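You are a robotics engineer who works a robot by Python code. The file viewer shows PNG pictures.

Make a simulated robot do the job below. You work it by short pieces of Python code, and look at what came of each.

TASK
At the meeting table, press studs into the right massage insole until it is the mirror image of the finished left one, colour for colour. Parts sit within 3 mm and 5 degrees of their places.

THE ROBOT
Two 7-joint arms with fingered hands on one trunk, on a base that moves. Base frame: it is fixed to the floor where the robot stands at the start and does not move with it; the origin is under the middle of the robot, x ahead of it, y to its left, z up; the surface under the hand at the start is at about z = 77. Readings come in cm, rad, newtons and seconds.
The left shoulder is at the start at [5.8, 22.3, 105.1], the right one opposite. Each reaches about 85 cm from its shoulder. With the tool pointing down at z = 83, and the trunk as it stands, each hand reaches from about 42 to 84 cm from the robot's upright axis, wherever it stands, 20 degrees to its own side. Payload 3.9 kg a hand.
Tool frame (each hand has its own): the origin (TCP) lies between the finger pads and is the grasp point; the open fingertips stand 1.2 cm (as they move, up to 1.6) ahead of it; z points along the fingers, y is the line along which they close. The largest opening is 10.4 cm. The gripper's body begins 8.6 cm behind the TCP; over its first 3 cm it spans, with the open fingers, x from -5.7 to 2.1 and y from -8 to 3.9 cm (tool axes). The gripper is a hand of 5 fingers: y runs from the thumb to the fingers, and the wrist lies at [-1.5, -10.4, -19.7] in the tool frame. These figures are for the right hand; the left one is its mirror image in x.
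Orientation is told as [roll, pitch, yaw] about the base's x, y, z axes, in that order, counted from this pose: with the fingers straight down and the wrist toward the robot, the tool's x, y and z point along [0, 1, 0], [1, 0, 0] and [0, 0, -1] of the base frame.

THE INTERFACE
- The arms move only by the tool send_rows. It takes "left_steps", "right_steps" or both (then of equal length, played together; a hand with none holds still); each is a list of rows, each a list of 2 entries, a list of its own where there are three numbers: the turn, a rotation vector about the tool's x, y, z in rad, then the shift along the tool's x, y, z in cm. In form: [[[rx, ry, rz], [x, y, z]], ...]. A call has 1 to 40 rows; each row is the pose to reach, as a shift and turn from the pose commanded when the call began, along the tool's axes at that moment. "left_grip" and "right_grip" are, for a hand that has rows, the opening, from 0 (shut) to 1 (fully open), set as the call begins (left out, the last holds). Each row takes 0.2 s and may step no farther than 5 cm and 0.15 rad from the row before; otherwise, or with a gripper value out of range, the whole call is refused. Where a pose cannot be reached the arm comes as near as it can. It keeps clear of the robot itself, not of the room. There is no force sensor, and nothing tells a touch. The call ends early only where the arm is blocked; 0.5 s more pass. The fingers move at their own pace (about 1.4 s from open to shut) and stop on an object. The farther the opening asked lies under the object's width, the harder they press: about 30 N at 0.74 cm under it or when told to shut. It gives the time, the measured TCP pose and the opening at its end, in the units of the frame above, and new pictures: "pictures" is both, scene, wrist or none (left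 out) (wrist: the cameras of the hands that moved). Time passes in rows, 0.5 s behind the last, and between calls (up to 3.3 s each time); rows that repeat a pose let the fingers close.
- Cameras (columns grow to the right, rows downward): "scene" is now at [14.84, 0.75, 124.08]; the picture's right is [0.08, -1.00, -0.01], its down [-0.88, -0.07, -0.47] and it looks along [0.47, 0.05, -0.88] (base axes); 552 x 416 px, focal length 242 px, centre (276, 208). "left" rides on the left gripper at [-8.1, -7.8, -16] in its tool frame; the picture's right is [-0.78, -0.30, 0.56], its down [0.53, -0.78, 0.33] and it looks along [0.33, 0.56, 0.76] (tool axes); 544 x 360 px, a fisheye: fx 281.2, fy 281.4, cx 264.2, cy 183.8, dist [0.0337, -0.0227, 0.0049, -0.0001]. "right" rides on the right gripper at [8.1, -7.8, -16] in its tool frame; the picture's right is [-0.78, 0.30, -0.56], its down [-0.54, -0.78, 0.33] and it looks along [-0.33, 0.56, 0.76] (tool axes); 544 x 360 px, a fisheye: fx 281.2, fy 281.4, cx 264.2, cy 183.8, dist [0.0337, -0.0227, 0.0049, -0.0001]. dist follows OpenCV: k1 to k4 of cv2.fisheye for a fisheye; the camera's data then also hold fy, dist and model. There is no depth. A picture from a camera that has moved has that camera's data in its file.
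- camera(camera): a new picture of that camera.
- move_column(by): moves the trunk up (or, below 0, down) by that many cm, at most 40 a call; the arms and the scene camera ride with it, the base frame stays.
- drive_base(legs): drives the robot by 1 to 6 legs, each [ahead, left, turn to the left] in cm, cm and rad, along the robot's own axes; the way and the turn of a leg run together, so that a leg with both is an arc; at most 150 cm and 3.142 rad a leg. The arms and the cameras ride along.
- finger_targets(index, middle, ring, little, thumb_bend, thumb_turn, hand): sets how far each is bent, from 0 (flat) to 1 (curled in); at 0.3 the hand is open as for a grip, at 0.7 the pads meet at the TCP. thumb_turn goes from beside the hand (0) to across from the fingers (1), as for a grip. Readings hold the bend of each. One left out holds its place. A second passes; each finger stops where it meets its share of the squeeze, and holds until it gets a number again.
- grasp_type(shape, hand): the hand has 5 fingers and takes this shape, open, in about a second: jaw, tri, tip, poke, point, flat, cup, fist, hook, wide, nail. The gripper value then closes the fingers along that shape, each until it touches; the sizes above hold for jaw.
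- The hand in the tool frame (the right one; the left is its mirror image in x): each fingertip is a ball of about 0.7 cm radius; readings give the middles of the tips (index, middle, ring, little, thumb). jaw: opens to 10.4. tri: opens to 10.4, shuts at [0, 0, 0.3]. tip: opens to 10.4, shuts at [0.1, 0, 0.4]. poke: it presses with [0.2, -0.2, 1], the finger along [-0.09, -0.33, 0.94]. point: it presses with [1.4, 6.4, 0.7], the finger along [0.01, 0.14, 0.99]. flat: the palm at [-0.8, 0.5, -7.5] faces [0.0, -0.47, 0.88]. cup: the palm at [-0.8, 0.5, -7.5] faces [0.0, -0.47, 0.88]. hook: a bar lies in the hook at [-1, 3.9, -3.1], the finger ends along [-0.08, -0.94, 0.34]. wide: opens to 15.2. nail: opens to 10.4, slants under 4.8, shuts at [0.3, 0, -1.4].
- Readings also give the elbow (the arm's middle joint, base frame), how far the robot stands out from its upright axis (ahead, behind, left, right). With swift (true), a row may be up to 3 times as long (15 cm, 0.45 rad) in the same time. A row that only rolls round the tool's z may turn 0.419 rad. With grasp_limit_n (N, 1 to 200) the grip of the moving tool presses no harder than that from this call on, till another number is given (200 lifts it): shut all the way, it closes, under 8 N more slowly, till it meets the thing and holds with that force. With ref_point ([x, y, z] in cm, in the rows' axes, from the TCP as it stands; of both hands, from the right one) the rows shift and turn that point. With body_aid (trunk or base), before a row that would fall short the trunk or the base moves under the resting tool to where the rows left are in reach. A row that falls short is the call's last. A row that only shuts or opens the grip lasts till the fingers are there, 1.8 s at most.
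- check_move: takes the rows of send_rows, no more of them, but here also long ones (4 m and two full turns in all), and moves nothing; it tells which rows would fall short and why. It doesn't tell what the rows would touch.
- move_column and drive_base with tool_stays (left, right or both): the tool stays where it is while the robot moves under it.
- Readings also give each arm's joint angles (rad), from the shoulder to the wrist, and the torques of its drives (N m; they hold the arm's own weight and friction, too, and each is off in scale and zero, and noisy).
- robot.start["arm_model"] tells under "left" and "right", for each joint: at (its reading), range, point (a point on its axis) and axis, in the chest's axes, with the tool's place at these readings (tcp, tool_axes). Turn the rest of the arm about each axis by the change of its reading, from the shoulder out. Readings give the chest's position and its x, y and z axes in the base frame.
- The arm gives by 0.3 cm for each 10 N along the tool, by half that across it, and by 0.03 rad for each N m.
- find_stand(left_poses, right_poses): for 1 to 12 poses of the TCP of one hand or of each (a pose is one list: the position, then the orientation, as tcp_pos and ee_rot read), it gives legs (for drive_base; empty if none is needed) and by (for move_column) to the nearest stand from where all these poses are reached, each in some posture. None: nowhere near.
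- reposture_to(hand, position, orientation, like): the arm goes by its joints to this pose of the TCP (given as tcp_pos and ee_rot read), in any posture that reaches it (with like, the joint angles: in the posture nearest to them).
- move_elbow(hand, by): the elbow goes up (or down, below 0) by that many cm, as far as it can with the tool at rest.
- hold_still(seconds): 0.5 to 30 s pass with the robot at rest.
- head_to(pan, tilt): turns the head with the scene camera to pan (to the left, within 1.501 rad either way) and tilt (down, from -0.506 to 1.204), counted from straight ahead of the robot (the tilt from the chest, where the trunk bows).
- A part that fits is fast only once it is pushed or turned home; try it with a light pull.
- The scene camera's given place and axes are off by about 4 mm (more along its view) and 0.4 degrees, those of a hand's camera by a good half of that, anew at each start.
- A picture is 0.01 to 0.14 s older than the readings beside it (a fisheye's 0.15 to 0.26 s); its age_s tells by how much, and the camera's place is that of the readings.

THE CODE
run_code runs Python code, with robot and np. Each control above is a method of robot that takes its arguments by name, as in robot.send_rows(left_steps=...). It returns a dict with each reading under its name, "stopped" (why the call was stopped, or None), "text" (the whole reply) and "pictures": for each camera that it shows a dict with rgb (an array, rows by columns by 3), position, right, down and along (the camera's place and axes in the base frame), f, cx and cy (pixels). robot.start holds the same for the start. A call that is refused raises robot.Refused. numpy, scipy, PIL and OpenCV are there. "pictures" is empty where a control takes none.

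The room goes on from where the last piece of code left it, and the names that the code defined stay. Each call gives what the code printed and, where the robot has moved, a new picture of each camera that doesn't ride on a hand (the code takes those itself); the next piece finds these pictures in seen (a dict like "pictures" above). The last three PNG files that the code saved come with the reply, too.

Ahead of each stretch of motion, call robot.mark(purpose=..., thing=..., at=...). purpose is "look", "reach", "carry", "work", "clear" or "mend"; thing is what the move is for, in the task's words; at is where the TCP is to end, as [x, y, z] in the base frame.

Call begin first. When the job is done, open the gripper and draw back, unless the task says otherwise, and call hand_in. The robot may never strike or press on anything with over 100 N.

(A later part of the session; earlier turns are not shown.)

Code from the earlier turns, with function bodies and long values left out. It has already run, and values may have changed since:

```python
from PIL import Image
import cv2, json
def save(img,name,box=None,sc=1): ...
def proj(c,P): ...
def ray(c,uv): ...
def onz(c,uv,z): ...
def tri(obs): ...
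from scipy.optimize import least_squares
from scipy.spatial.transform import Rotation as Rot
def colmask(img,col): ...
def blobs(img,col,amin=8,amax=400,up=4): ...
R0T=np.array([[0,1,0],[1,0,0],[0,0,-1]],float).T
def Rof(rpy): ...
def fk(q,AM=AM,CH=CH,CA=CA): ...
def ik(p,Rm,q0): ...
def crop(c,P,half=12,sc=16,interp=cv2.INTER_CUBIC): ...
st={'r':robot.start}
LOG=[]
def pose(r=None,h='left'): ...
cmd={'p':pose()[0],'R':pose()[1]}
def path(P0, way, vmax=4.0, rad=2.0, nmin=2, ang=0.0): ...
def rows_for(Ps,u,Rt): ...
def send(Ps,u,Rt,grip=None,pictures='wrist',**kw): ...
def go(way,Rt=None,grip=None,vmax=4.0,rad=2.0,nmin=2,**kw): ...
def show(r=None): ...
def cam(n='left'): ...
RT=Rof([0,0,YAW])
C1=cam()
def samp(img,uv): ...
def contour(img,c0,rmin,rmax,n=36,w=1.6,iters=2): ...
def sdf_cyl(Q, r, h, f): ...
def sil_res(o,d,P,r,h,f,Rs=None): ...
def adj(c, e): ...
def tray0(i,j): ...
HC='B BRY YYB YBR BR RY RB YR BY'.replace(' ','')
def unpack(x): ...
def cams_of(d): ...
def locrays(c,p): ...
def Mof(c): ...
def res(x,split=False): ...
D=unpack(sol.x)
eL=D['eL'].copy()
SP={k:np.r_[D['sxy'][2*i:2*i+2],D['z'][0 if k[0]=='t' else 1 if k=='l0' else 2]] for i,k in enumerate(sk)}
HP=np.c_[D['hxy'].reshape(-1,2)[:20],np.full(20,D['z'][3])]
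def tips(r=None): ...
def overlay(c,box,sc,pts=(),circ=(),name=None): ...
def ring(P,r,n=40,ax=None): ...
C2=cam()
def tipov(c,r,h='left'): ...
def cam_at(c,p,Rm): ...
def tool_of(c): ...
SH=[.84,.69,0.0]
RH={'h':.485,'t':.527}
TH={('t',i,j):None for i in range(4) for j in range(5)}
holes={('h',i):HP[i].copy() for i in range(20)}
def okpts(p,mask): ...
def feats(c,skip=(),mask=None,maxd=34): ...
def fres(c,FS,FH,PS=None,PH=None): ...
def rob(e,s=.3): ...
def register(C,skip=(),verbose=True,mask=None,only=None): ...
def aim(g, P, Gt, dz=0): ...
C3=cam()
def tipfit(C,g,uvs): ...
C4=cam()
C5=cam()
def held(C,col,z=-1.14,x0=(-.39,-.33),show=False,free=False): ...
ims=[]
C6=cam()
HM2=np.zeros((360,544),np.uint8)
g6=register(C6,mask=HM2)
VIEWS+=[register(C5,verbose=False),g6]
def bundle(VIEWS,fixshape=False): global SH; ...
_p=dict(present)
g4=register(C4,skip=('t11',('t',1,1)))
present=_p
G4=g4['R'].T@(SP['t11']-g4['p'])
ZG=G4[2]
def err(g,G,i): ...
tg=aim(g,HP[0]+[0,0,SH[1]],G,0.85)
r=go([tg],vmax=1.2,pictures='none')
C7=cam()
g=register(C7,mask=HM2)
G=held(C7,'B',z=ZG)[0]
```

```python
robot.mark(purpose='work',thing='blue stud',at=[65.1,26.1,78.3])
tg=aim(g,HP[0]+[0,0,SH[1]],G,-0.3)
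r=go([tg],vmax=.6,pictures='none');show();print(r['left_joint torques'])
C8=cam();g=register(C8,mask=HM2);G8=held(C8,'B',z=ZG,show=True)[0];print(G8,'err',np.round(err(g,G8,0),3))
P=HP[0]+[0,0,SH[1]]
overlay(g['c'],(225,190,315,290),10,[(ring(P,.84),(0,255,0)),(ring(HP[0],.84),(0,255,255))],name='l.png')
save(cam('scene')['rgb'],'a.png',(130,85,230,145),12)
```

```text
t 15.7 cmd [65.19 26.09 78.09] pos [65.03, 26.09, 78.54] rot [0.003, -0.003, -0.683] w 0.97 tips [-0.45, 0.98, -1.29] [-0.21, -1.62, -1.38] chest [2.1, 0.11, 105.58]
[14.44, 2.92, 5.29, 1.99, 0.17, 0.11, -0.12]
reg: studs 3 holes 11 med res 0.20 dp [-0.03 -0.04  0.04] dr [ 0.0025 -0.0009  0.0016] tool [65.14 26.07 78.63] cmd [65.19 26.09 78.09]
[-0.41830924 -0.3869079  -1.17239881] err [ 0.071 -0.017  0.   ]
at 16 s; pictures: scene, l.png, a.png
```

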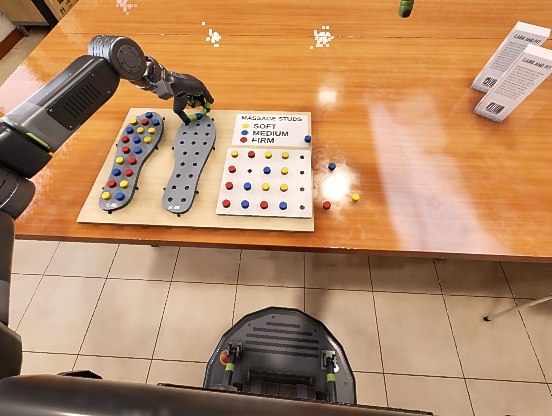

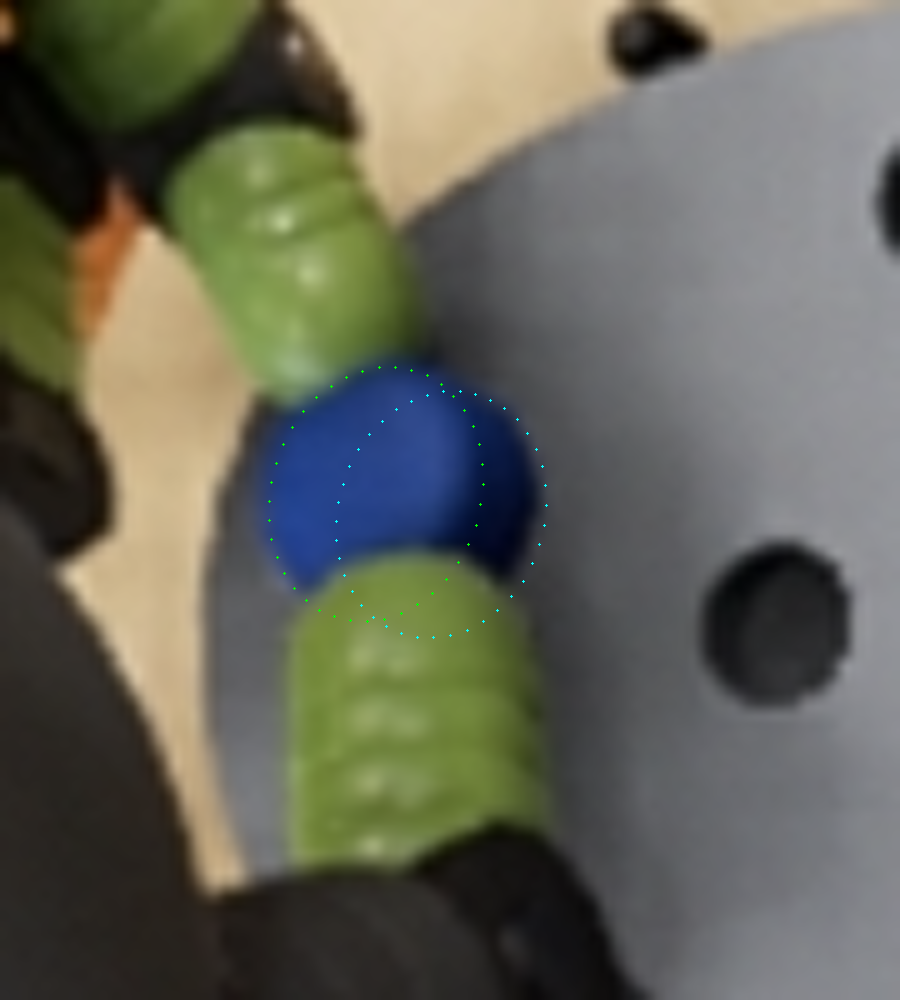

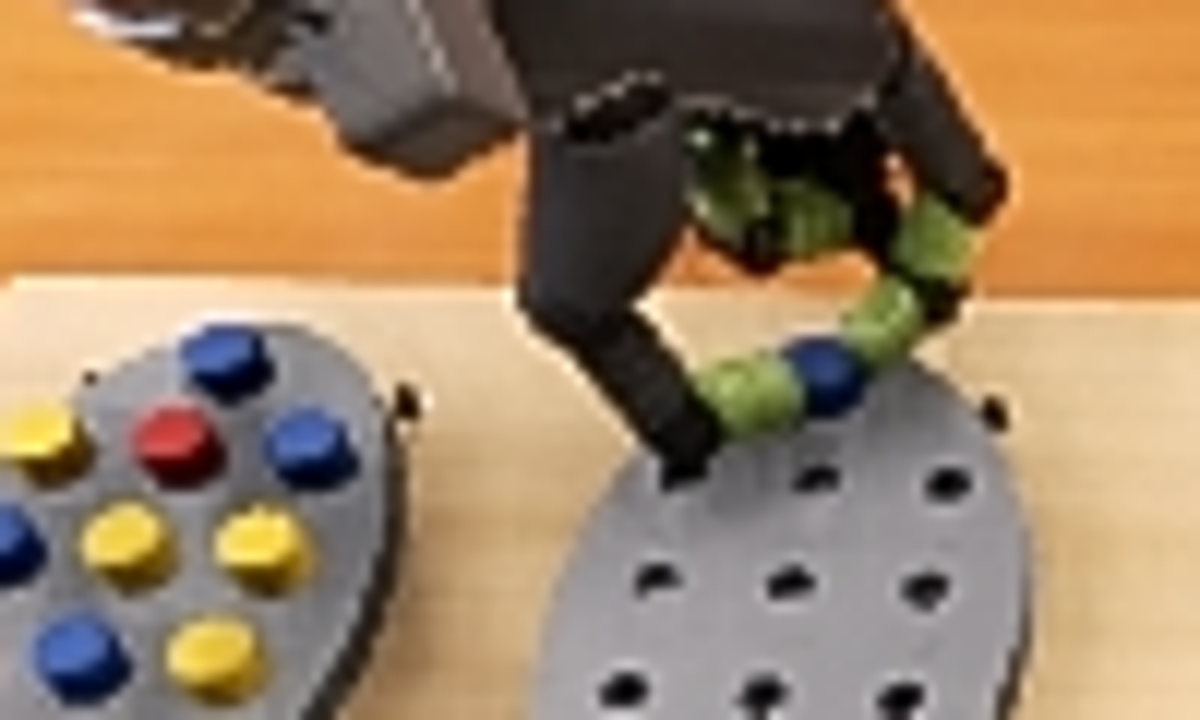

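```python
S8=cam('scene');sc=adj(S8,D['eS'])
for nm,a,b in (('thumb knuckle',(279.4,285),(187.5,122)),('index joint',(254.4,195),(207.5,109.6)),('stud',(265,239),(198.7,116.3))):
    Q,e=tri([(g['c'],a),(sc,b)]);print(nm,np.round(Q,2),np.round(g['R'].T@(Q-g['p']),2),e)
g8=g
r=go([cmd['p']+[0,0,1.0]],vmax=.5,grip=0,grasp_limit_n=2,pictures='none');show();print(r['left_joint torques'])
C9=cam();g=register(C9,mask=HM2);G9=held(C9,'B',z=ZG,show=True)[0];print(G9,'err',np.round(err(g,G9,0),3))
overlay(g['c'],(225,190,315,290),10,[(ring(P,.84),(0,255,0)),(ring(HP[0],.84),(0,255,255))],name='l.png')
```

```text
thumb knuckle [61.63 27.9  80.26] [-0.78 -3.87 -1.64] [array([0.2, 1. ]), array([ 0.2, -0.1])]
index joint [65.88 23.6  80.75] [-1.44  2.13 -2.13] [array([0., 0.]), array([ 0., -0.])]
stud [64.41 25.9  79.7 ] [-0.59 -0.46 -1.08] [array([-0.2, -0.3]), array([-0.1,  0.1])]
t 16.8 cmd [65.19 26.09 79.09] pos [65.01, 26.06, 79.11] rot [0.002, 0.001, -0.681] w 1.19 tips [-0.41, 0.87, -1.38] [-0.17, -1.95, -1.54] chest [2.17, 0.13, 105.57]
[17.87, 3.44, 6.6, 2.24, 0.34, 0.53, -0.05]
reg: studs 3 holes 11 med res 0.24 dp [ 0.18 -0.18 -0.54] dr [-0.0139  0.0076 -0.004 ] tool [65.18 25.97 78.63] cmd [65.19 26.09 79.09]
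[-0.38397885 -0.50238957 -1.17239881] err [0.061 0.001 0.006]
at 17 s; pictures: scene, l.png
```

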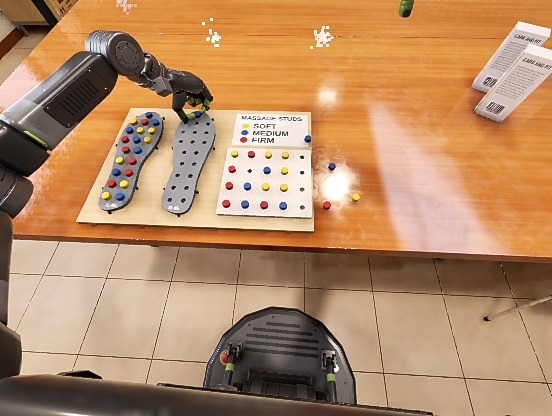

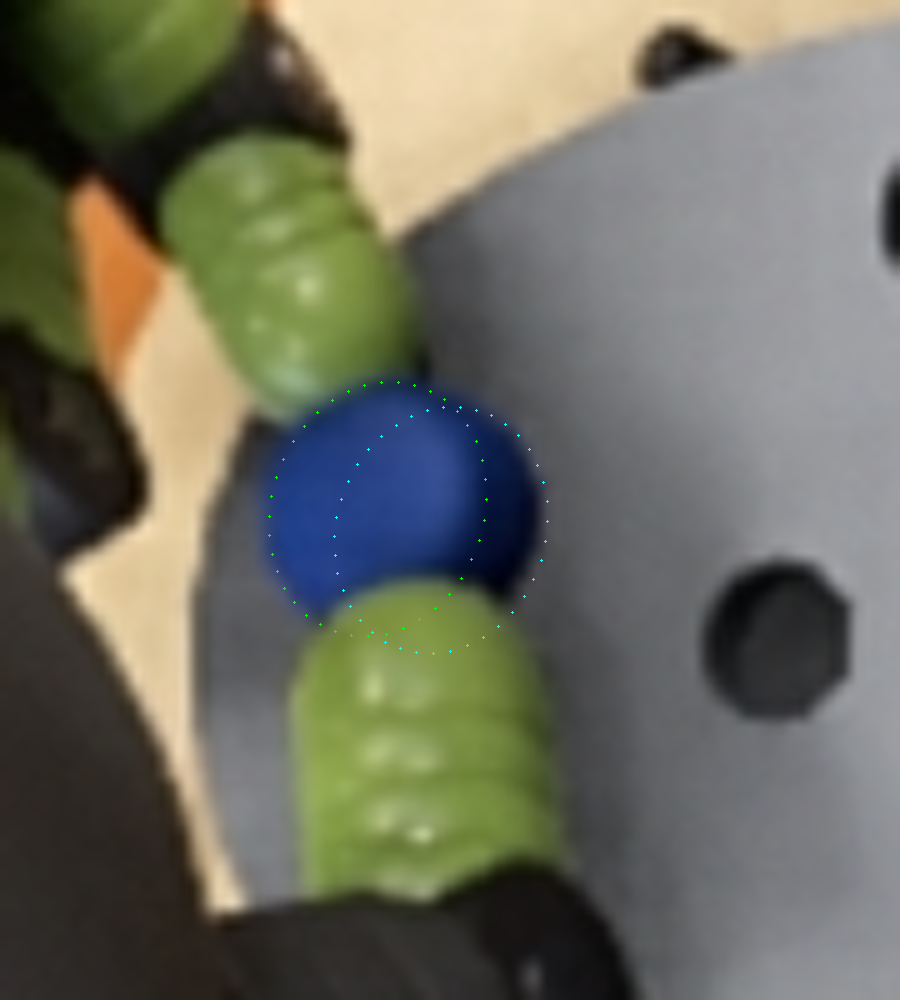

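```python
r=go([[65.13,26.1,77.9]],vmax=.6,grip=0,grasp_limit_n=12,pictures='none');show();print(r['left_joint torques'])
C10=cam();g=register(C10,mask=HM2);G10=held(C10,'B',z=ZG,show=True)[0];print(G10,'err',np.round(err(g,G10,0),3))
a=overlay(g['c'],(235,200,305,280),10,[(ring(P,.84),(0,255,0)),(ring(HP[0],.84),(0,255,255))])
robot.mark(purpose='clear',thing='blue stud',at=[65.1,26.1,81.3])
p0=cmd['p'].copy()
r=send([p0+[0,0,z] for z in (.35,.55,.6,.9,1.7,2.6,3.2,3.4)],np.ones(8),RT,grip=.22,pictures='none');show()
C11=cam();del holes['h',0];SP['p0']=HP[0]+[0,0,SH[1]];present['p0']=('B',SP['p0'].copy())
g=register(C11,mask=HM2,skip=('p0',))
b=overlay(g['c'],(255,205,325,285),10,[(ring(P,.84),(0,255,0)),(ring(HP[0],.84),(0,255,255))])
Image.fromarray(np.hstack([a,b])).save('l.png')
save(cam('scene')['rgb'],'a.png',(130,85,230,145),12)
```

```text
t 17.9 cmd [65.13 26.1  77.9 ] pos [64.91, 25.96, 78.56] rot [0.003, -0.003, -0.681] w 0.93 tips [-0.26, 1.01, -1.31] [-0.31, -1.65, -1.4] chest [2.1, 0.07, 105.68]
[12.44, 1.36, 3.74, 1.5, 0.26, -0.03, -0.11]
reg: studs 3 holes 11 med res 0.16 dp [ 0.09 -0.16  0.06] dr [ 0.0001  0.0004 -0.0018] tool [65.09 26.09 78.6 ] cmd [65.13 26.1  77.9 ]
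[-0.40705855 -0.37630814 -1.17239881] err [ 0.041  0.008 -0.029]
t 19.9 cmd [65.13 26.1  81.3 ] pos [64.9, 26.06, 81.4] rot [0.002, 0.004, -0.682] w 2.26 tips [-0.14, 1.9, -1.42] [-0.23, -1.86, -1.52] chest [2.08, 0.14, 105.57]
reg: studs 4 holes 13 med res 0.20 dp [-0.1   0.14 -0.06] dr [-0.0029 -0.0019 -0.001 ] tool [64.97 26.09 81.41] cmd [65.13 26.1  81.3 ]
at 20 s; pictures: scene, l.png, a.png
```

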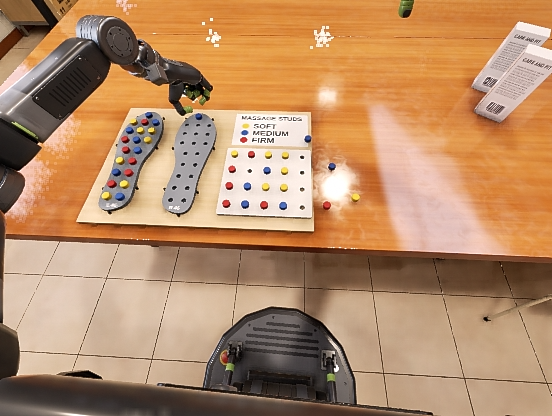

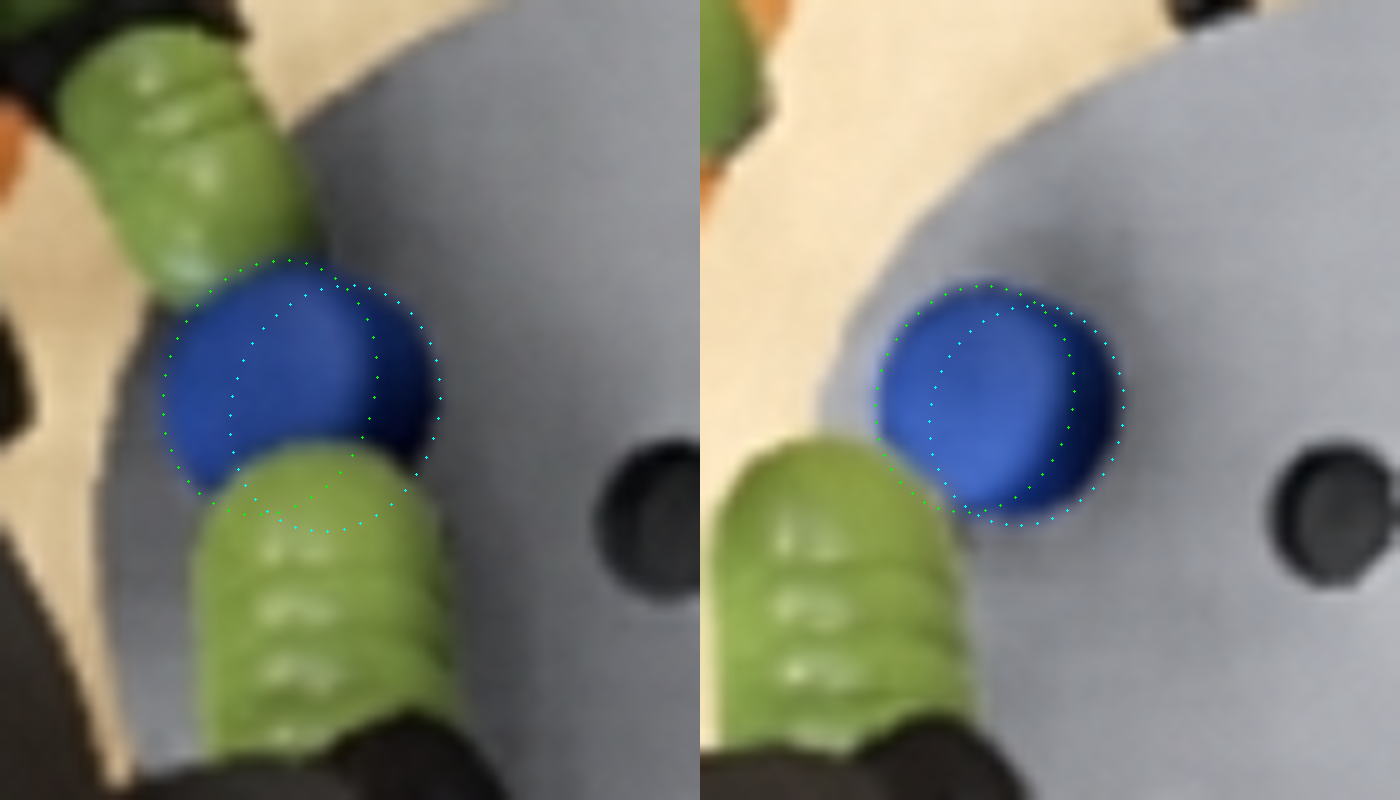

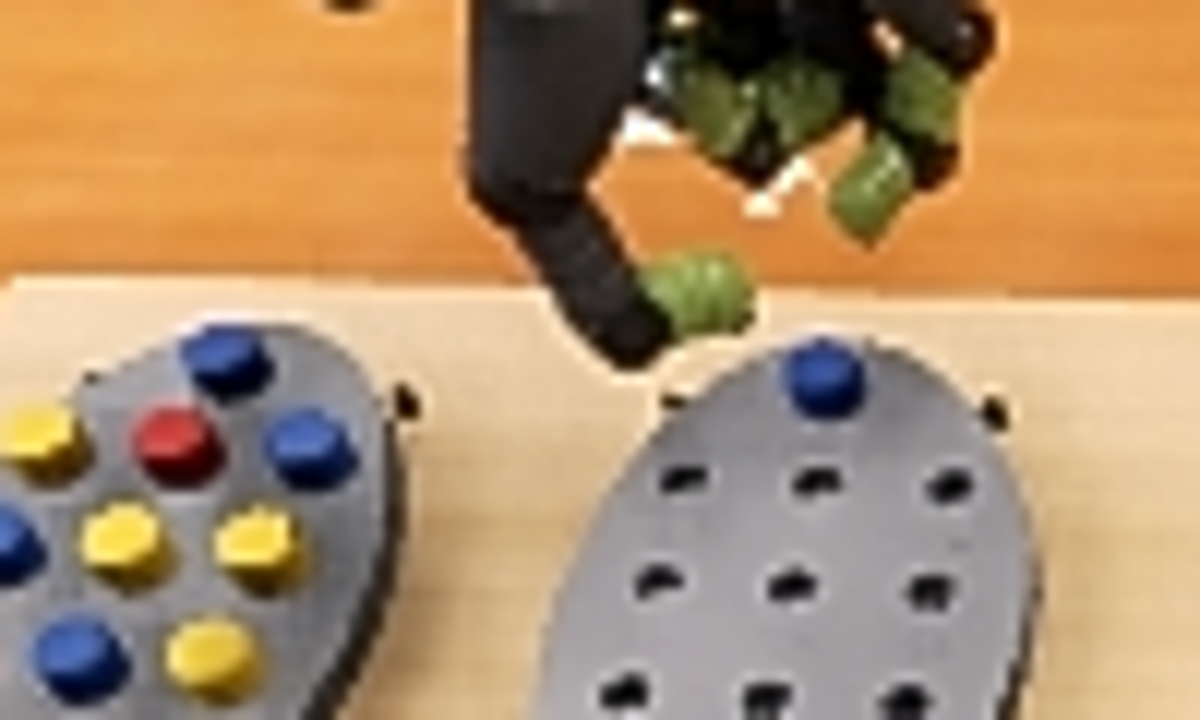

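```python
IC=HP[:,:2].mean(0)
def ins_tf(P,y):
    c,s=np.cos(y[2]),np.sin(y[2]);d=P[:2]-IC
    return np.array([IC[0]+c*d[0]-s*d[1]+y[0],IC[1]+s*d[0]+c*d[1]+y[1],P[2]])
def isins(k): return k[0] in('h','p')
def reg2(C,skip=(),mask=None,verbose=True,update=True):
    # camera pose and the insole's shift in its pins
    global HP
    c0=adj(C,eL);p0,Rm0=tool_of(c0);c=c0;x=np.zeros(11)
    for rep in range(2):
        FS,FH=feats(c,skip,mask)
        LS=[(k,locrays(C,p)) for k,p in FS];LH=[(k,locrays(C,p)) for k,p in FH]
        def mk(x): return cam_at(C,p0+x[:3],Rot.from_rotvec(x[3:6]).as_matrix()@Rm0)
        def rs(x):
            PS={k:ins_tf(present[k][1],x[8:]) if isins(k) else present[k][1] for k,_ in LS};PH={k:ins_tf(holes[k],x[8:]) if isins(k) else holes[k] for k,_ in LH}
            o=fres(mk(x),LS,LH,PS,PH);return [e-x[6] for e in o[:len(LS)]]+[e-x[7] for e in o[len(LS):]]
        def f(x,s): return np.r_[rob(np.concatenate(rs(x)),s)*.5,x[:3]/.15,x[3:6]/.003,x[6:8]/.2,x[8:10]/.05,x[10]/.003]
        for s in (2,.3): x=least_squares(f,x,args=(s,),x_scale=[.1]*3+[.004]*3+[.1,.1,.1,.1,.004]).x
        c=mk(x)
    o=rs(x);e=np.concatenate(o);p,Rm=tool_of(c);ni=sum(isins(k) for k,_ in FS+FH)
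    bad=[(k,round(float(np.median(np.abs(ei))),2)) for (k,_),ei in zip(FS+FH,o) if np.median(np.abs(ei))>.45]
    if verbose: print('  reg n=%d ins=%d res %.2f'%(len(o),ni,np.median(np.abs(e))),'dp',np.round(x[:3],2),'insole',np.round(x[8:],3),'tool-cmd',np.round(p-cmd['p'],2),bad)
    if update and ni>=3:
        for i in range(20):
            HP[i]=ins_tf(HP[i],x[8:])
            if ('h',i) in holes: holes['h',i]=HP[i].copy()
            if 'p%d'%i in present: SP['p%d'%i]=ins_tf(SP['p%d'%i],x[8:]);present['p%d'%i]=(present['p%d'%i][0],SP['p%d'%i].copy())
    return dict(c=c,p=p,R=Rm,FS=FS,FH=FH,C=C,res=np.median(np.abs(e)),ni=ni)
HM3=np.zeros((360,544),np.uint8)   # open pinch
cv2.fillPoly(HM3,[np.int32(np.array([(0,590),(140,590),(300,430),(420,340),(505,340),(590,385),(655,500),(660,555),(620,570),(620,620),(660,622),(700,640),(712,700),(735,735),(735,775),(680,812),(590,822),(520,800),(440,745),(345,900),(0,900)])/2.5)],1)
GP=np.array([-.40,-.33,-1.15]);OPEN=.22;OFF=np.array([-.08,0,.2])
def to_stud(k,release=False,hz=1.5):
    tg=SP[k]-RT@GP+[0,0,hz]-OFF;p0=cmd['p'].copy();zc=max(p0[2]+(3.4 if release else 0),tg[2]+1.6)
    robot.mark(purpose='reach',thing=NAME[present[k][0]]+' stud',at=np.round(SP[k]-RT@GP,1).tolist())
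    way=[[*tg[:2],max(tg[2]+1.8,min(zc,tg[2]+3))],tg]
    r=go(way,vmax=4.2,rad=1.2,pictures='none')
    return r
NAME={'R':'red','B':'blue','Y':'yellow'}
def pick(k):
    C=cam();g=reg2(C,mask=HM3);IM['hover']=g
    tg=aim(g,SP[k],GP);assert np.linalg.norm((tg-cmd['p'])[:2])<.6 and g['res']<.3,tg-cmd['p']
    p0=cmd['p'];r=send([p0+(tg-p0)*[a,a,b] for a,b in((.6,.2),(1,.55),(1,.87),(1,1))],np.ones(4),RT,pictures='none')
    r=send([tg],np.ones(1),RT,grip=0,grasp_limit_n=10,pictures='none')
    C=cam();g=reg2(C,skip=(k,),mask=HM2);IM['grip']=g
    Gm=g['R'].T@(SP[k]-g['p']);Gh=held(C,present[k][0],z=Gm[2],show=True)
    print('  grip t',r['time_s'],'w',r['left_gripper_width'],'map',np.round(Gm,2),'seen',np.round(Gh[0],2),'res %.2f'%Gh[1])
    return Gm[2]
IM={}
g=reg2(C11,mask=HM3,skip=('p0',))
to_stud('t00');zg=pick('t00')
Image.fromarray(np.hstack([overlay(IM[n]['c'],(215,170,325,300),6) for n in('hover','grip')])).save('l.png')
```

```text
reg n=16 ins=12 res 0.09 dp [-0.16  0.06 -0.09] insole [-0.066 -0.067 -0.002] tool-cmd [-0.21 -0.08  0.08] []
  reg n=26 ins=3 res 0.12 dp [-0.02 -0.03  0.69] insole [-0.024 -0.014 -0.   ] tool-cmd [ 0.06 -0.14  0.53] []
  reg n=22 ins=1 res 0.11 dp [-0.02  0.1   0.21] insole [-0.01  -0.002 -0.   ] tool-cmd [-0.14 -0.07  0.42] []
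  grip t 23.4 w 1.55 map [-0.33 -0.13 -1.26] seen [-0.33 -0.02 -1.26] res 0.18
at 23 s; pictures: scene, l.png
```

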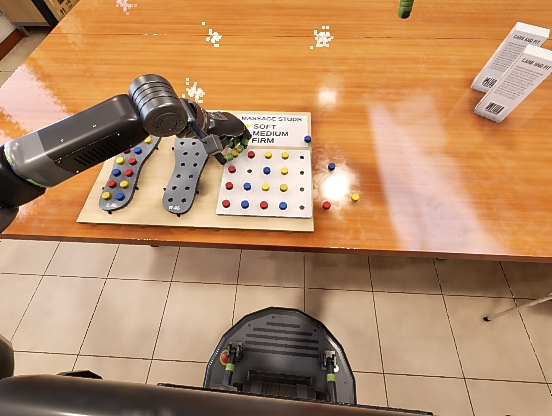

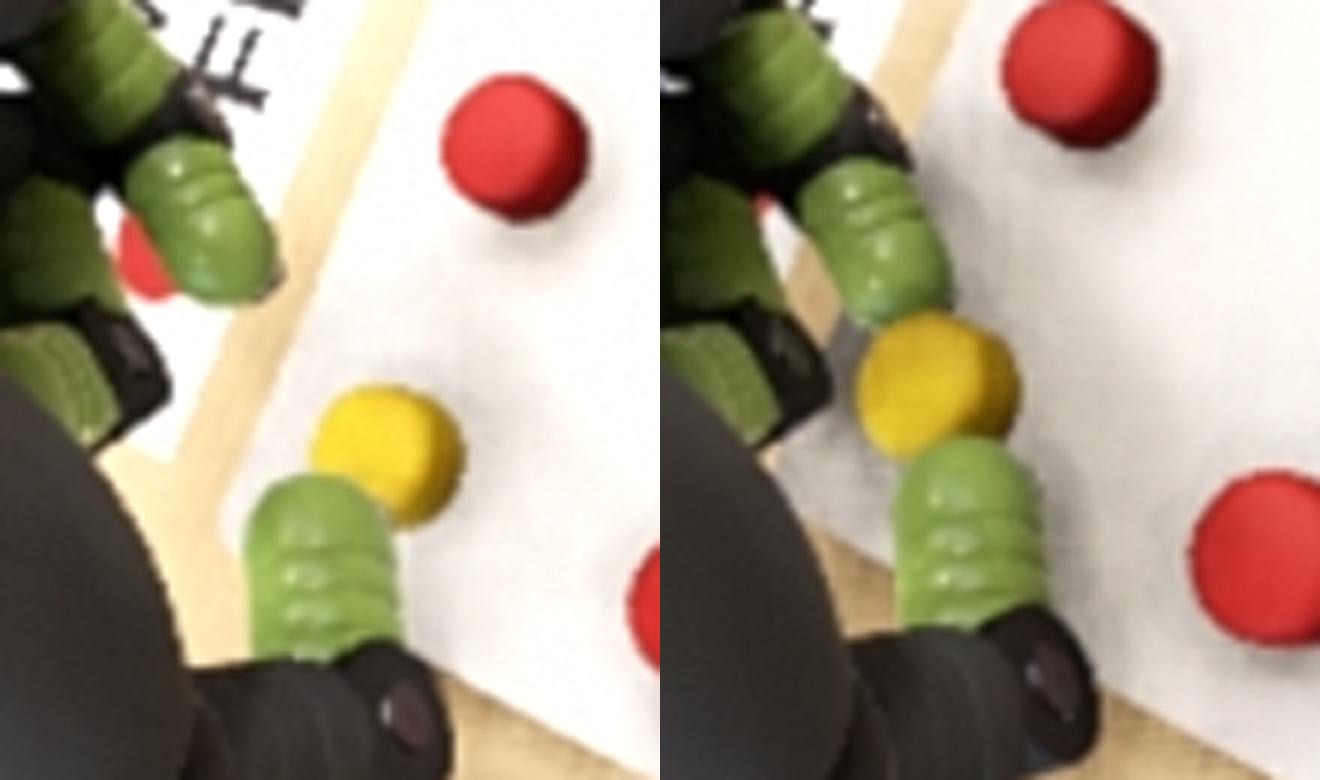

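```python
for p,r in LOG[-5:]: print(r['time_s'],np.round(p,2),r['left_tcp_pos'],r['left_gripper_width'],r['left_fingertips'][0],r['left_fingertips'][4],r['left_joint torques'])
C=cam();g=reg2(C,skip=('t00',),mask=HM2);print(C['age_s'])
Gm=g['R'].T@(SP['t00']-g['p']);print(Gm,held(C,'Y',z=Gm[2],show=True))
Image.fromarray(np.hstack([overlay(g['c'],(240,212,292,264),12),held.im])).save('l.png')
print(LOG[-1][1]['text'])
```

```text
17.9 [65.13 26.1  77.9 ] [64.91, 25.96, 78.56] 0.93 [-0.26, 1.01, -1.31] [-0.31, -1.65, -1.4] [12.44, 1.36, 3.74, 1.5, 0.26, -0.03, -0.11]
19.9 [65.13 26.1  81.3 ] [64.9, 26.06, 81.4] 2.26 [-0.14, 1.9, -1.42] [-0.23, -1.86, -1.52] [17.95, 2.31, 6.57, 1.86, 0.34, 0.57, -0.04]
21.6 [53.4  14.62 79.85] [53.39, 14.35, 79.75] 2.26 [-0.14, 1.9, -1.42] [-0.23, -1.86, -1.52] [14.33, 2.71, 7.16, 1.7, -0.03, 0.73, -0.11]
22.6 [53.27 14.77 78.02] [52.97, 14.66, 78.19] 2.31 [-0.14, 1.9, -1.42] [-0.23, -1.86, -1.52] [12.32, 2.76, 5.51, 1.54, -0.16, 0.39, -0.16]
23.4 [53.27 14.77 78.02] [53.08, 14.57, 78.31] 1.55 [-0.32, 1.42, -1.42] [-0.3, -1.58, -1.52] [12.41, 2.71, 5.24, 1.29, -0.16, 0.21, -0.15]
  reg n=22 ins=1 res 0.11 dp [-0.02  0.1   0.21] insole [-0.011 -0.004 -0.   ] tool-cmd [-0.14 -0.07  0.42] []
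0.244
[-0.32846841 -0.13039389 -1.26227138] (array([-0.32917234, -0.02343619, -1.26227138]), np.float64(0.1693025213655161), np.float64(0.060482081241471974))
time_s: 23.4
left_tcp_pos: [53.08, 14.57, 78.31]
left_ee_rot: [0.002, 0.001, -0.684]
left_gripper_width: 1.55
left_shape: nail
left_bend: [0.73, 0.93, 0.95, 0.96, 0.5, 1.0]
left_fingertips: [[-0.32, 1.42, -1.42], [0.83, -0.4, -4.64], [2.58, -0.64, -5.44], [3.58, -0.79, -6.25], [-0.3, -1.58, -1.52]]
left_joint angles: [1.295, 0.859, -1.218, 1.88, 1.107, -1.044, 0.319]
left_joint torques: [12.41, 2.71, 5.24, 1.29, -0.16, 0.21, -0.15]
left_elbow: [26.73, 45.85, 95.53]
right_tcp_pos: [58.16, -11.86, 108.99]
right_ee_rot: [-0.001, 0.003, 0.001]
right_gripper_width: 10.34
right_shape: jaw
right_bend: [0.3, 0.3, 0.3, 0.3, 0.3, 0.97]
right_fingertips: [[0.59, 5.83, 0.35], [-1.07, 5.83, 0.42], [-2.82, 5.89, 0.0], [-4.3, 5.62, -1.91], [-0.04, -5.86, 0.12]]
right_joint angles: [1.958, 0.466, -1.115, 1.496, -1.976, 1.78, -2.244]
right_joint torques: [18.99, -1.21, 5.31, -0.55, -0.54, -0.52, 0.11]
right_elbow: [34.92, -35.42, 112.61]
left joints allow a turn about the tool's z of: [3.142, -2.618]
trunk travel left (down, up): [-17.5, 21.6]
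robot x, y, heading: [0.1, 0.19, -0.007]
stands out: [65.9, 42.3, 53.3, 43.2]
chest position: [2.05, 0.1, 105.72]
chest axes: [[0.9857, -0.0001, -0.1684], [0.0001, 1.0, -0.0003], [0.1684, 0.0002, 0.9857]]
head pan, tilt: [0.086, 0.915]
at 23 s; pictures: l.png
```

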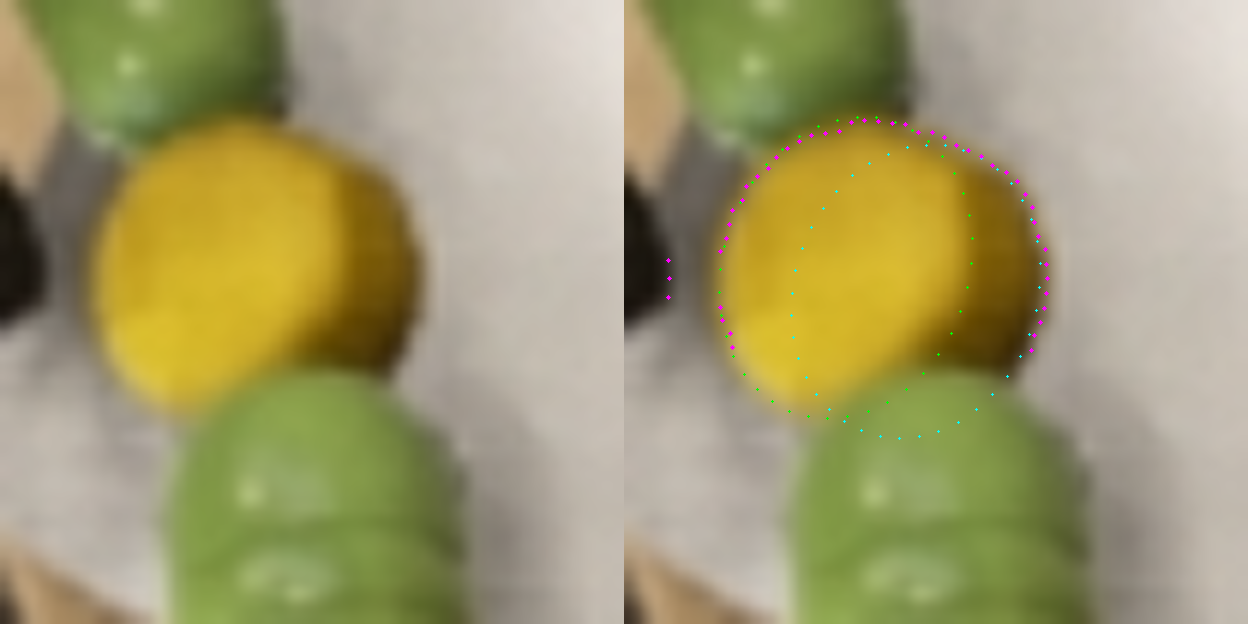

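```python
def curve(W,rad):
    W=[np.array(w,float) for w in W];pts=[W[0]]
    for i in range(1,len(W)-1):
        a,b,c=W[i-1],W[i],W[i+1];la,lc=np.linalg.norm(b-a),np.linalg.norm(c-b)
        ra,rc=(min(rad*3,la*.5),min(rad,lc*.5)) if la>lc else (min(rad,la*.5),min(rad*3,lc*.5))
        A=b+(a-b)/max(la,1e-9)*ra;C=b+(c-b)/max(lc,1e-9)*rc
        for t in np.linspace(0,1,12): pts.append((1-t)**2*A+2*t*(1-t)*b+t*t*C)
    pts.append(W[-1]);pts=np.array(pts)
    return pts,np.r_[0,np.cumsum(np.linalg.norm(np.diff(pts,axis=0),axis=1))]
def flow(way,start,end=(.01,.06,.3,.75,1.4,2.4,3.6),vmax=4.6,rad=1.3,Rt=None,**kw):
    pts,s=curve([cmd['p']]+list(way),rad)
    for n in range(3,41):
        stp=np.array([min(start[i] if i<len(start) else vmax,end[n-1-i] if n-1-i<len(end) else vmax) for i in range(n)])
        if stp.sum()>=s[-1]: break
    big=stp>.8;ex=stp.sum()-s[-1]
    if big.any() and stp[big].sum()>2*ex: stp[big]*=1-ex/stp[big].sum()
    else: stp*=s[-1]/stp.sum()
    u=np.cumsum(stp);Ps=np.stack([np.interp(u,s,pts[:,k]) for k in range(3)],1)
    return send(Ps,u/u[-1],cmd['R'] if Rt is None else Rt,pictures='none',**kw)
HZ=1.3
def carry(k,i,zg):
    col=present[k][0];assert col==HC[i],(col,HC[i])
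    Gt=np.array([-.38,-.3,zg]);seat=HP[i]+[0,0,SH[1]]-RT@Gt
    robot.mark(purpose='carry',thing=NAME[col]+' stud',at=np.round(seat,1).tolist())
    tg=seat+[0,0,HZ]-OFF;p0=cmd['p'];zc=tg[2]+2.0
    r=flow([[*p0[:2],zc],[*tg[:2],zc],tg],start=(.3,.8,1.3,2.2,3.4))
    del present[k]
    if k[0]=='t': holes['t',int(k[1]),int(k[2])]=TH['t',int(k[1]),int(k[2])]
    return look_hole(i,zg)
def look_hole(i,zg):
    C=cam();g=reg2(C,mask=HM2);G,rs,b=held(C,HC[i],z=zg,show=True);g['G']=G;g['im']=held.im;IM['over']=g
    print('  over t',st['r']['time_s'],'w',st['r']['left_gripper_width'],'G',np.round(G,2),'res %.2f b %.2f'%(rs,b),'err',np.round(err(g,G,i),2))
    return g
g=carry('t00',3,-1.24)
Image.fromarray(np.hstack([overlay(g['c'],(215,180,319,284),6),g['im']])).save('l.png')
```

```text
reg n=15 ins=6 res 0.11 dp [-0.1  -0.01  0.14] insole [-0.011 -0.001  0.001] tool-cmd [-0.1  -0.    0.35] []
  over t 25.9 w 1.21 G [-0.31 -0.12 -1.24] res 0.28 b 0.09 err [ 0.18 -0.08  1.45]
at 26 s; pictures: scene, l.png
```

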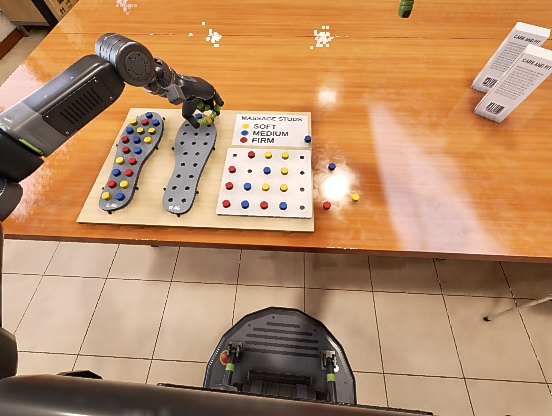

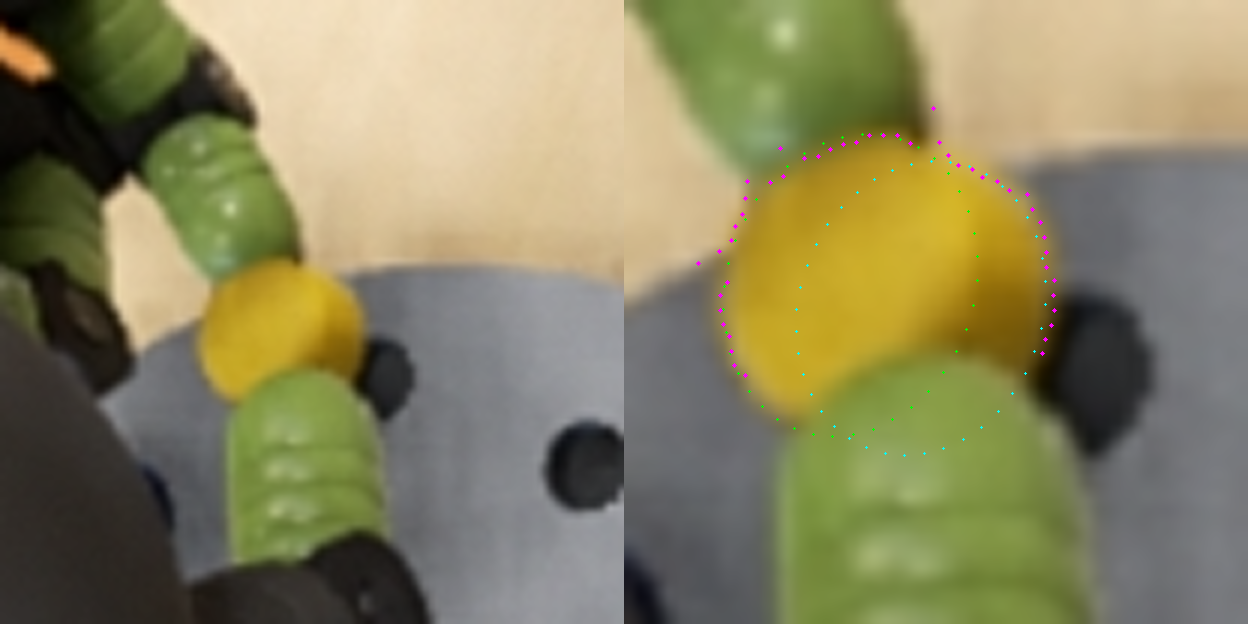

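```python
def render_ids(c,P,Rs,box,ss=3,r=.84,h=.78):
    xs=(np.arange(box[0]*ss,box[2]*ss)+.5)/ss;ys=(np.arange(box[1]*ss,box[3]*ss)+.5)/ss
    key=(box,ss)
    if key not in render_ids.cache:
        U,V=np.meshgrid(xs,ys);render_ids.cache[key]=locrays(c,np.c_[U.ravel(),V.ravel()])
    d=render_ids.cache[key]@Mof(c)@Rs;o=(c['position']-P)@Rs
    t=-o[2]/d[:,2];q=o+d*t[:,None];rt=np.hypot(q[:,0],q[:,1])
    # closest approach to the axis between the top and bottom planes
    t2=(-h-o[2])/d[:,2];tc=np.clip(-(d[:,:2]@o[:2])/(d[:,0]**2+d[:,1]**2),t,t2);q2=o+d*tc[:,None];rs=np.hypot(q2[:,0],q2[:,1])
    sh=(len(ys),len(xs))
    return (r-rt).reshape(sh),(r-rs).reshape(sh),q.reshape(*sh,3)
render_ids.cache={}
def tiltfit(C,zg,G0,draw=True,prior=.25):
    c=cam_at(C,np.zeros(3),R0T);P0=R0T@np.array([G0[0],G0[1],zg]);uv=proj(c,P0-[0,0,.39])[0];img=C['rgb'].astype(float)
    # outline by colour: likeness to the stud's hue, whatever the shading
    ch=img/np.maximum(img.sum(2,keepdims=True),1);u,v=int(uv[0]),int(uv[1])
    a=np.radians(np.arange(-215,30,4.));d=np.c_[np.cos(a),np.sin(a)];pts=[]
    rr=np.arange(8,19,.1)
    for di in d:
        pr=samp(img,uv+di*rr[:,None]);cc=pr/np.maximum(pr.sum(1,keepdims=True),1)
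        ref=cc[10:30].mean(0);far=np.linalg.norm(cc-ref,axis=1);top=far[40:].max()
        i0=np.argmax(far>min(.5*top,.07))
        lo,hi=max(i0-17,0),min(i0+17,len(rr)-1);dd=pr[hi]-pr[lo]
        if np.linalg.norm(dd)<25 or i0<20: continue
        al=np.clip((pr[lo:hi+1]-pr[lo])@dd/(dd@dd),0,1);pts.append(uv+di*(rr[lo]+(1-al).sum()*.1-.05))
    pts=np.array(pts);dl=locrays(C,pts)@Mof(c)
    def un(x): 
        Rs=Rot.from_rotvec(R0T@[x[2],x[3],0]).as_matrix();return P0+[x[0],x[1],0]+np.array([0,0,-.39])+Rs@[0,0,.39],Rs
    def f(x,s):
        P,Rs=un(x);return np.r_[rob(sil_res(c['position'],dl,P,*SH,Rs=Rs)*281/18.5-x[4],s)*.6,x[4]/.12,x[2:4]/prior]
    x=np.zeros(5)
    for s in (1,.3): x=least_squares(f,x,args=(s,),x_scale=.1).x
    P,Rs=un(x);e=sil_res(c['position'],dl,P,*SH,Rs=Rs)*281/18.5
    im=overlay(c,(240,212,292,264),12,[(ring(P,.84,ax=Rs[:,2]),(0,255,0)),(ring(P-Rs[:,2]*SH[1],.84,ax=Rs[:,2]),(0,255,255))])
    for q in pts: cv2.circle(im,(int((q[0]-240)*12),int((q[1]-212)*12)),2,(255,0,255),-1)
    tiltfit.im=im
    return np.round(R0T.T@P,2),np.round(np.degrees(x[2:4]),1),round(np.median(np.abs(e)),2),round(x[4],2)
ims=[]
for C,z,G0 in ((IM['grip']['C'],-1.26,(-.33,-.05)),(IM['over']['C'],-1.24,(-.31,-.12)),(C4,ZG,(-.4,-.35)),(C7,ZG,(-.4,-.35))):
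    print(tiltfit(C,z,G0));ims.append(tiltfit.im)
Image.fromarray(np.vstack([np.hstack(ims[:2]),np.hstack(ims[2:])])).save('l.png')
save(cam('scene')['rgb'],'a.png',(180,95,240,140),16)
```

```text
(array([-0.31, -0.  , -1.26]), array([1.8, 0.6]), np.float64(0.14), np.float64(-0.1))
(array([-0.31, -0.1 , -1.24]), array([1.7, 0.6]), np.float64(0.3), np.float64(-0.13))
(array([-0.43, -0.35, -1.17]), array([-2.4, -0.9]), np.float64(0.28), np.float64(-0.16))
(array([-0.4 , -0.37, -1.17]), array([0. , 1.1]), np.float64(0.25), np.float64(-0.15))
at 26 s; pictures: l.png, a.png
```

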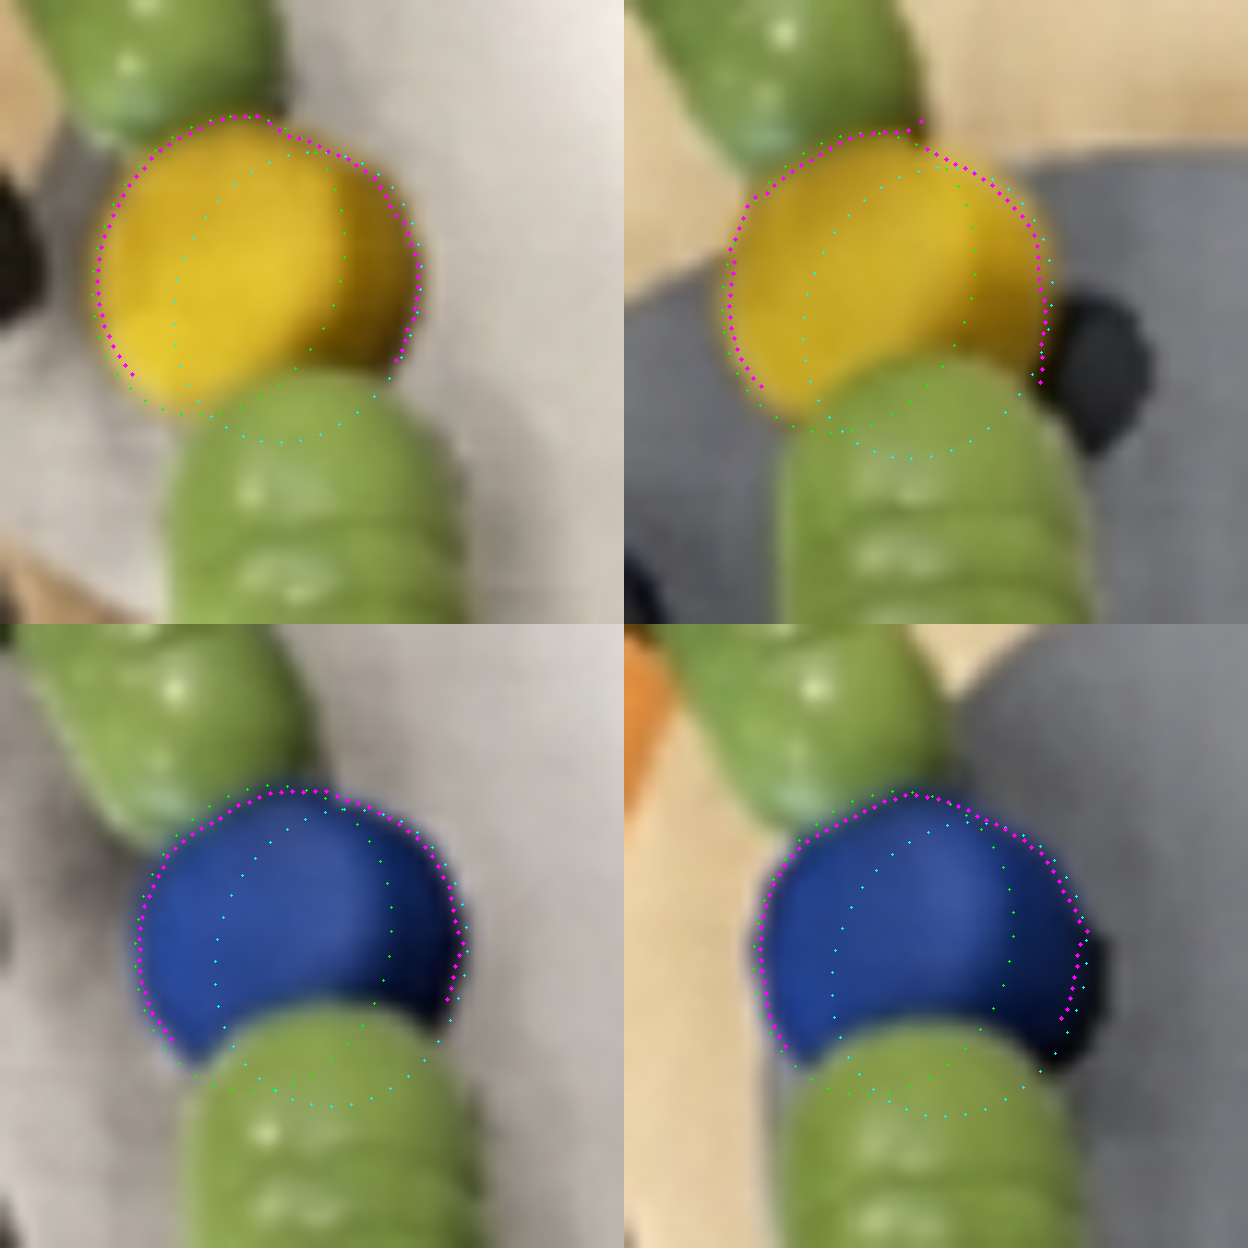

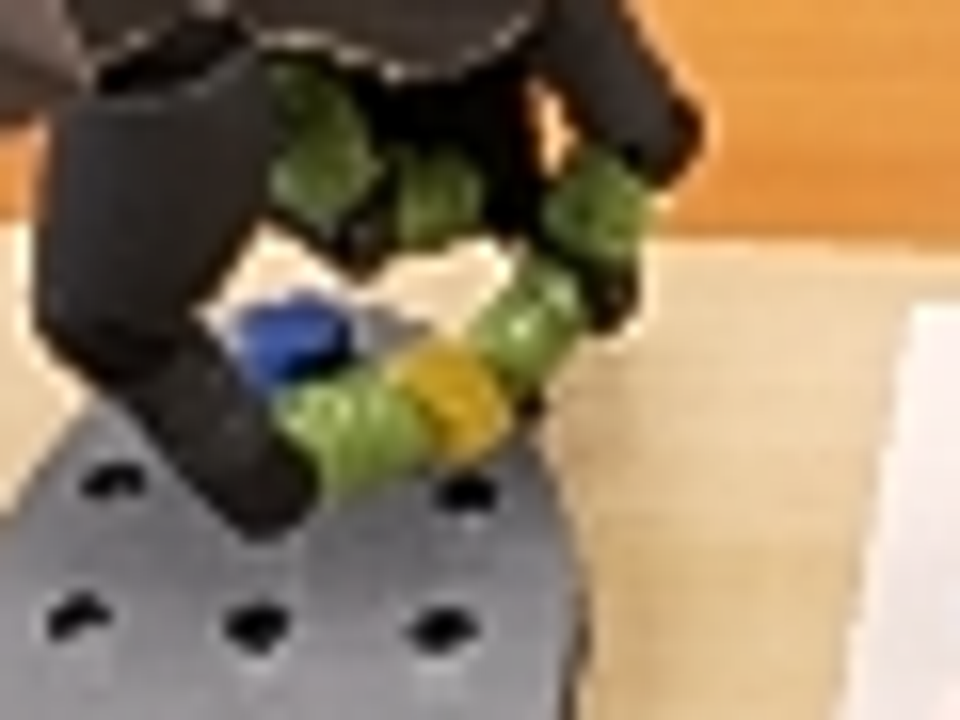

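```python
def look_hole(i,zg,G0=(-.36,-.25)):
    C=cam();g=reg2(C,mask=HM2);G0=held(C,HC[i],z=zg,x0=G0)[0];G,tl,rs,b=tiltfit(C,zg,G0);g['G']=G;g['tl']=tl;g['im']=tiltfit.im;g['rs']=rs;IM['over']=g
    # the stem's end, not the head's top, has to meet the hole
    g['Gs']=G+Rot.from_rotvec(np.r_[np.radians(tl)*.6,0]).apply([0,0,1.0])-[0,0,1.0]
    print('  over t',st['r']['time_s'],'w',st['r']['left_gripper_width'],'G',G,np.round(G0[:2],2),'tilt',tl,'res',rs,b,'err',np.round(err(g,G,i),2))
    return g
def press(i,g,over=.5):
    seat=aim(g,HP[i]+[0,0,SH[1]],g['Gs']);p0=cmd['p'].copy();h=p0[2]-seat[2]
    assert np.linalg.norm((seat-p0)[:2])<.5 and .9<h<3.2 and g['res']<.3 and np.abs(g['tl']).max()<9
    robot.mark(purpose='work',thing=NAME[HC[i]]+' stud',at=np.round(seat,1).tolist())
    zs=[.75+(h-.75)*.6,.75+(h-.75)*.2,.62,.3,-.1,-over+.08,-over,-over]
    Ps=[np.r_[p0[:2]+(seat-p0)[:2]*(.75 if n==0 else 1),seat[2]+z] for n,z in enumerate(zs)]
    r=send(Ps,np.ones(len(Ps)),cmd['R'],pictures='none')
    C=cam();g2=reg2(C,mask=HM2,skip=(('h',i),));zg=g['G'][2];G,tl,rs,b=tiltfit(C,zg,g['G']);e=err(g2,G,i);IM['press']=g2
    P=HP[i]+[0,0,SH[1]];g2['im']=overlay(g2['c'],(240,212,292,264),12,[(ring(P,.84),(0,255,0)),(ring(HP[i],.84),(0,255,255))])
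    print('  pressed t',r['time_s'],'w',r['left_gripper_width'],'G',G,'tilt',tl,'res',rs,'err',np.round(e,2),'tq',r['left_joint torques'][:4])
    g2['e']=e;g2['tl']=tl;g2['over']=over
    return g2
g=look_hole(3,-1.24);g2=press(3,g)
Image.fromarray(np.hstack([g['im'],g2['im']])).save('l.png')
```

```text
reg n=15 ins=6 res 0.10 dp [-0.1  -0.    0.14] insole [-0.003 -0.     0.   ] tool-cmd [-0.1  -0.    0.35] []
  over t 25.9 w 1.21 G [-0.31 -0.1  -1.24] [-0.31 -0.12] tilt [1.6 0.6] res 0.31 -0.11 err [ 0.19 -0.09  1.45]
  reg n=14 ins=6 res 0.13 dp [-0.07 -0.07  0.01] insole [-0.048 -0.002 -0.001] tool-cmd [-0.08  0.06  0.9 ] []
  pressed t 27.9 w 1.22 G [-0.15  0.12 -1.24] tilt [ 3.5 -0. ] res 0.1 err [0.34 0.05 0.05] tq [10.07, 1.46, 2.27, 1.22]
at 28 s; pictures: scene, l.png
```

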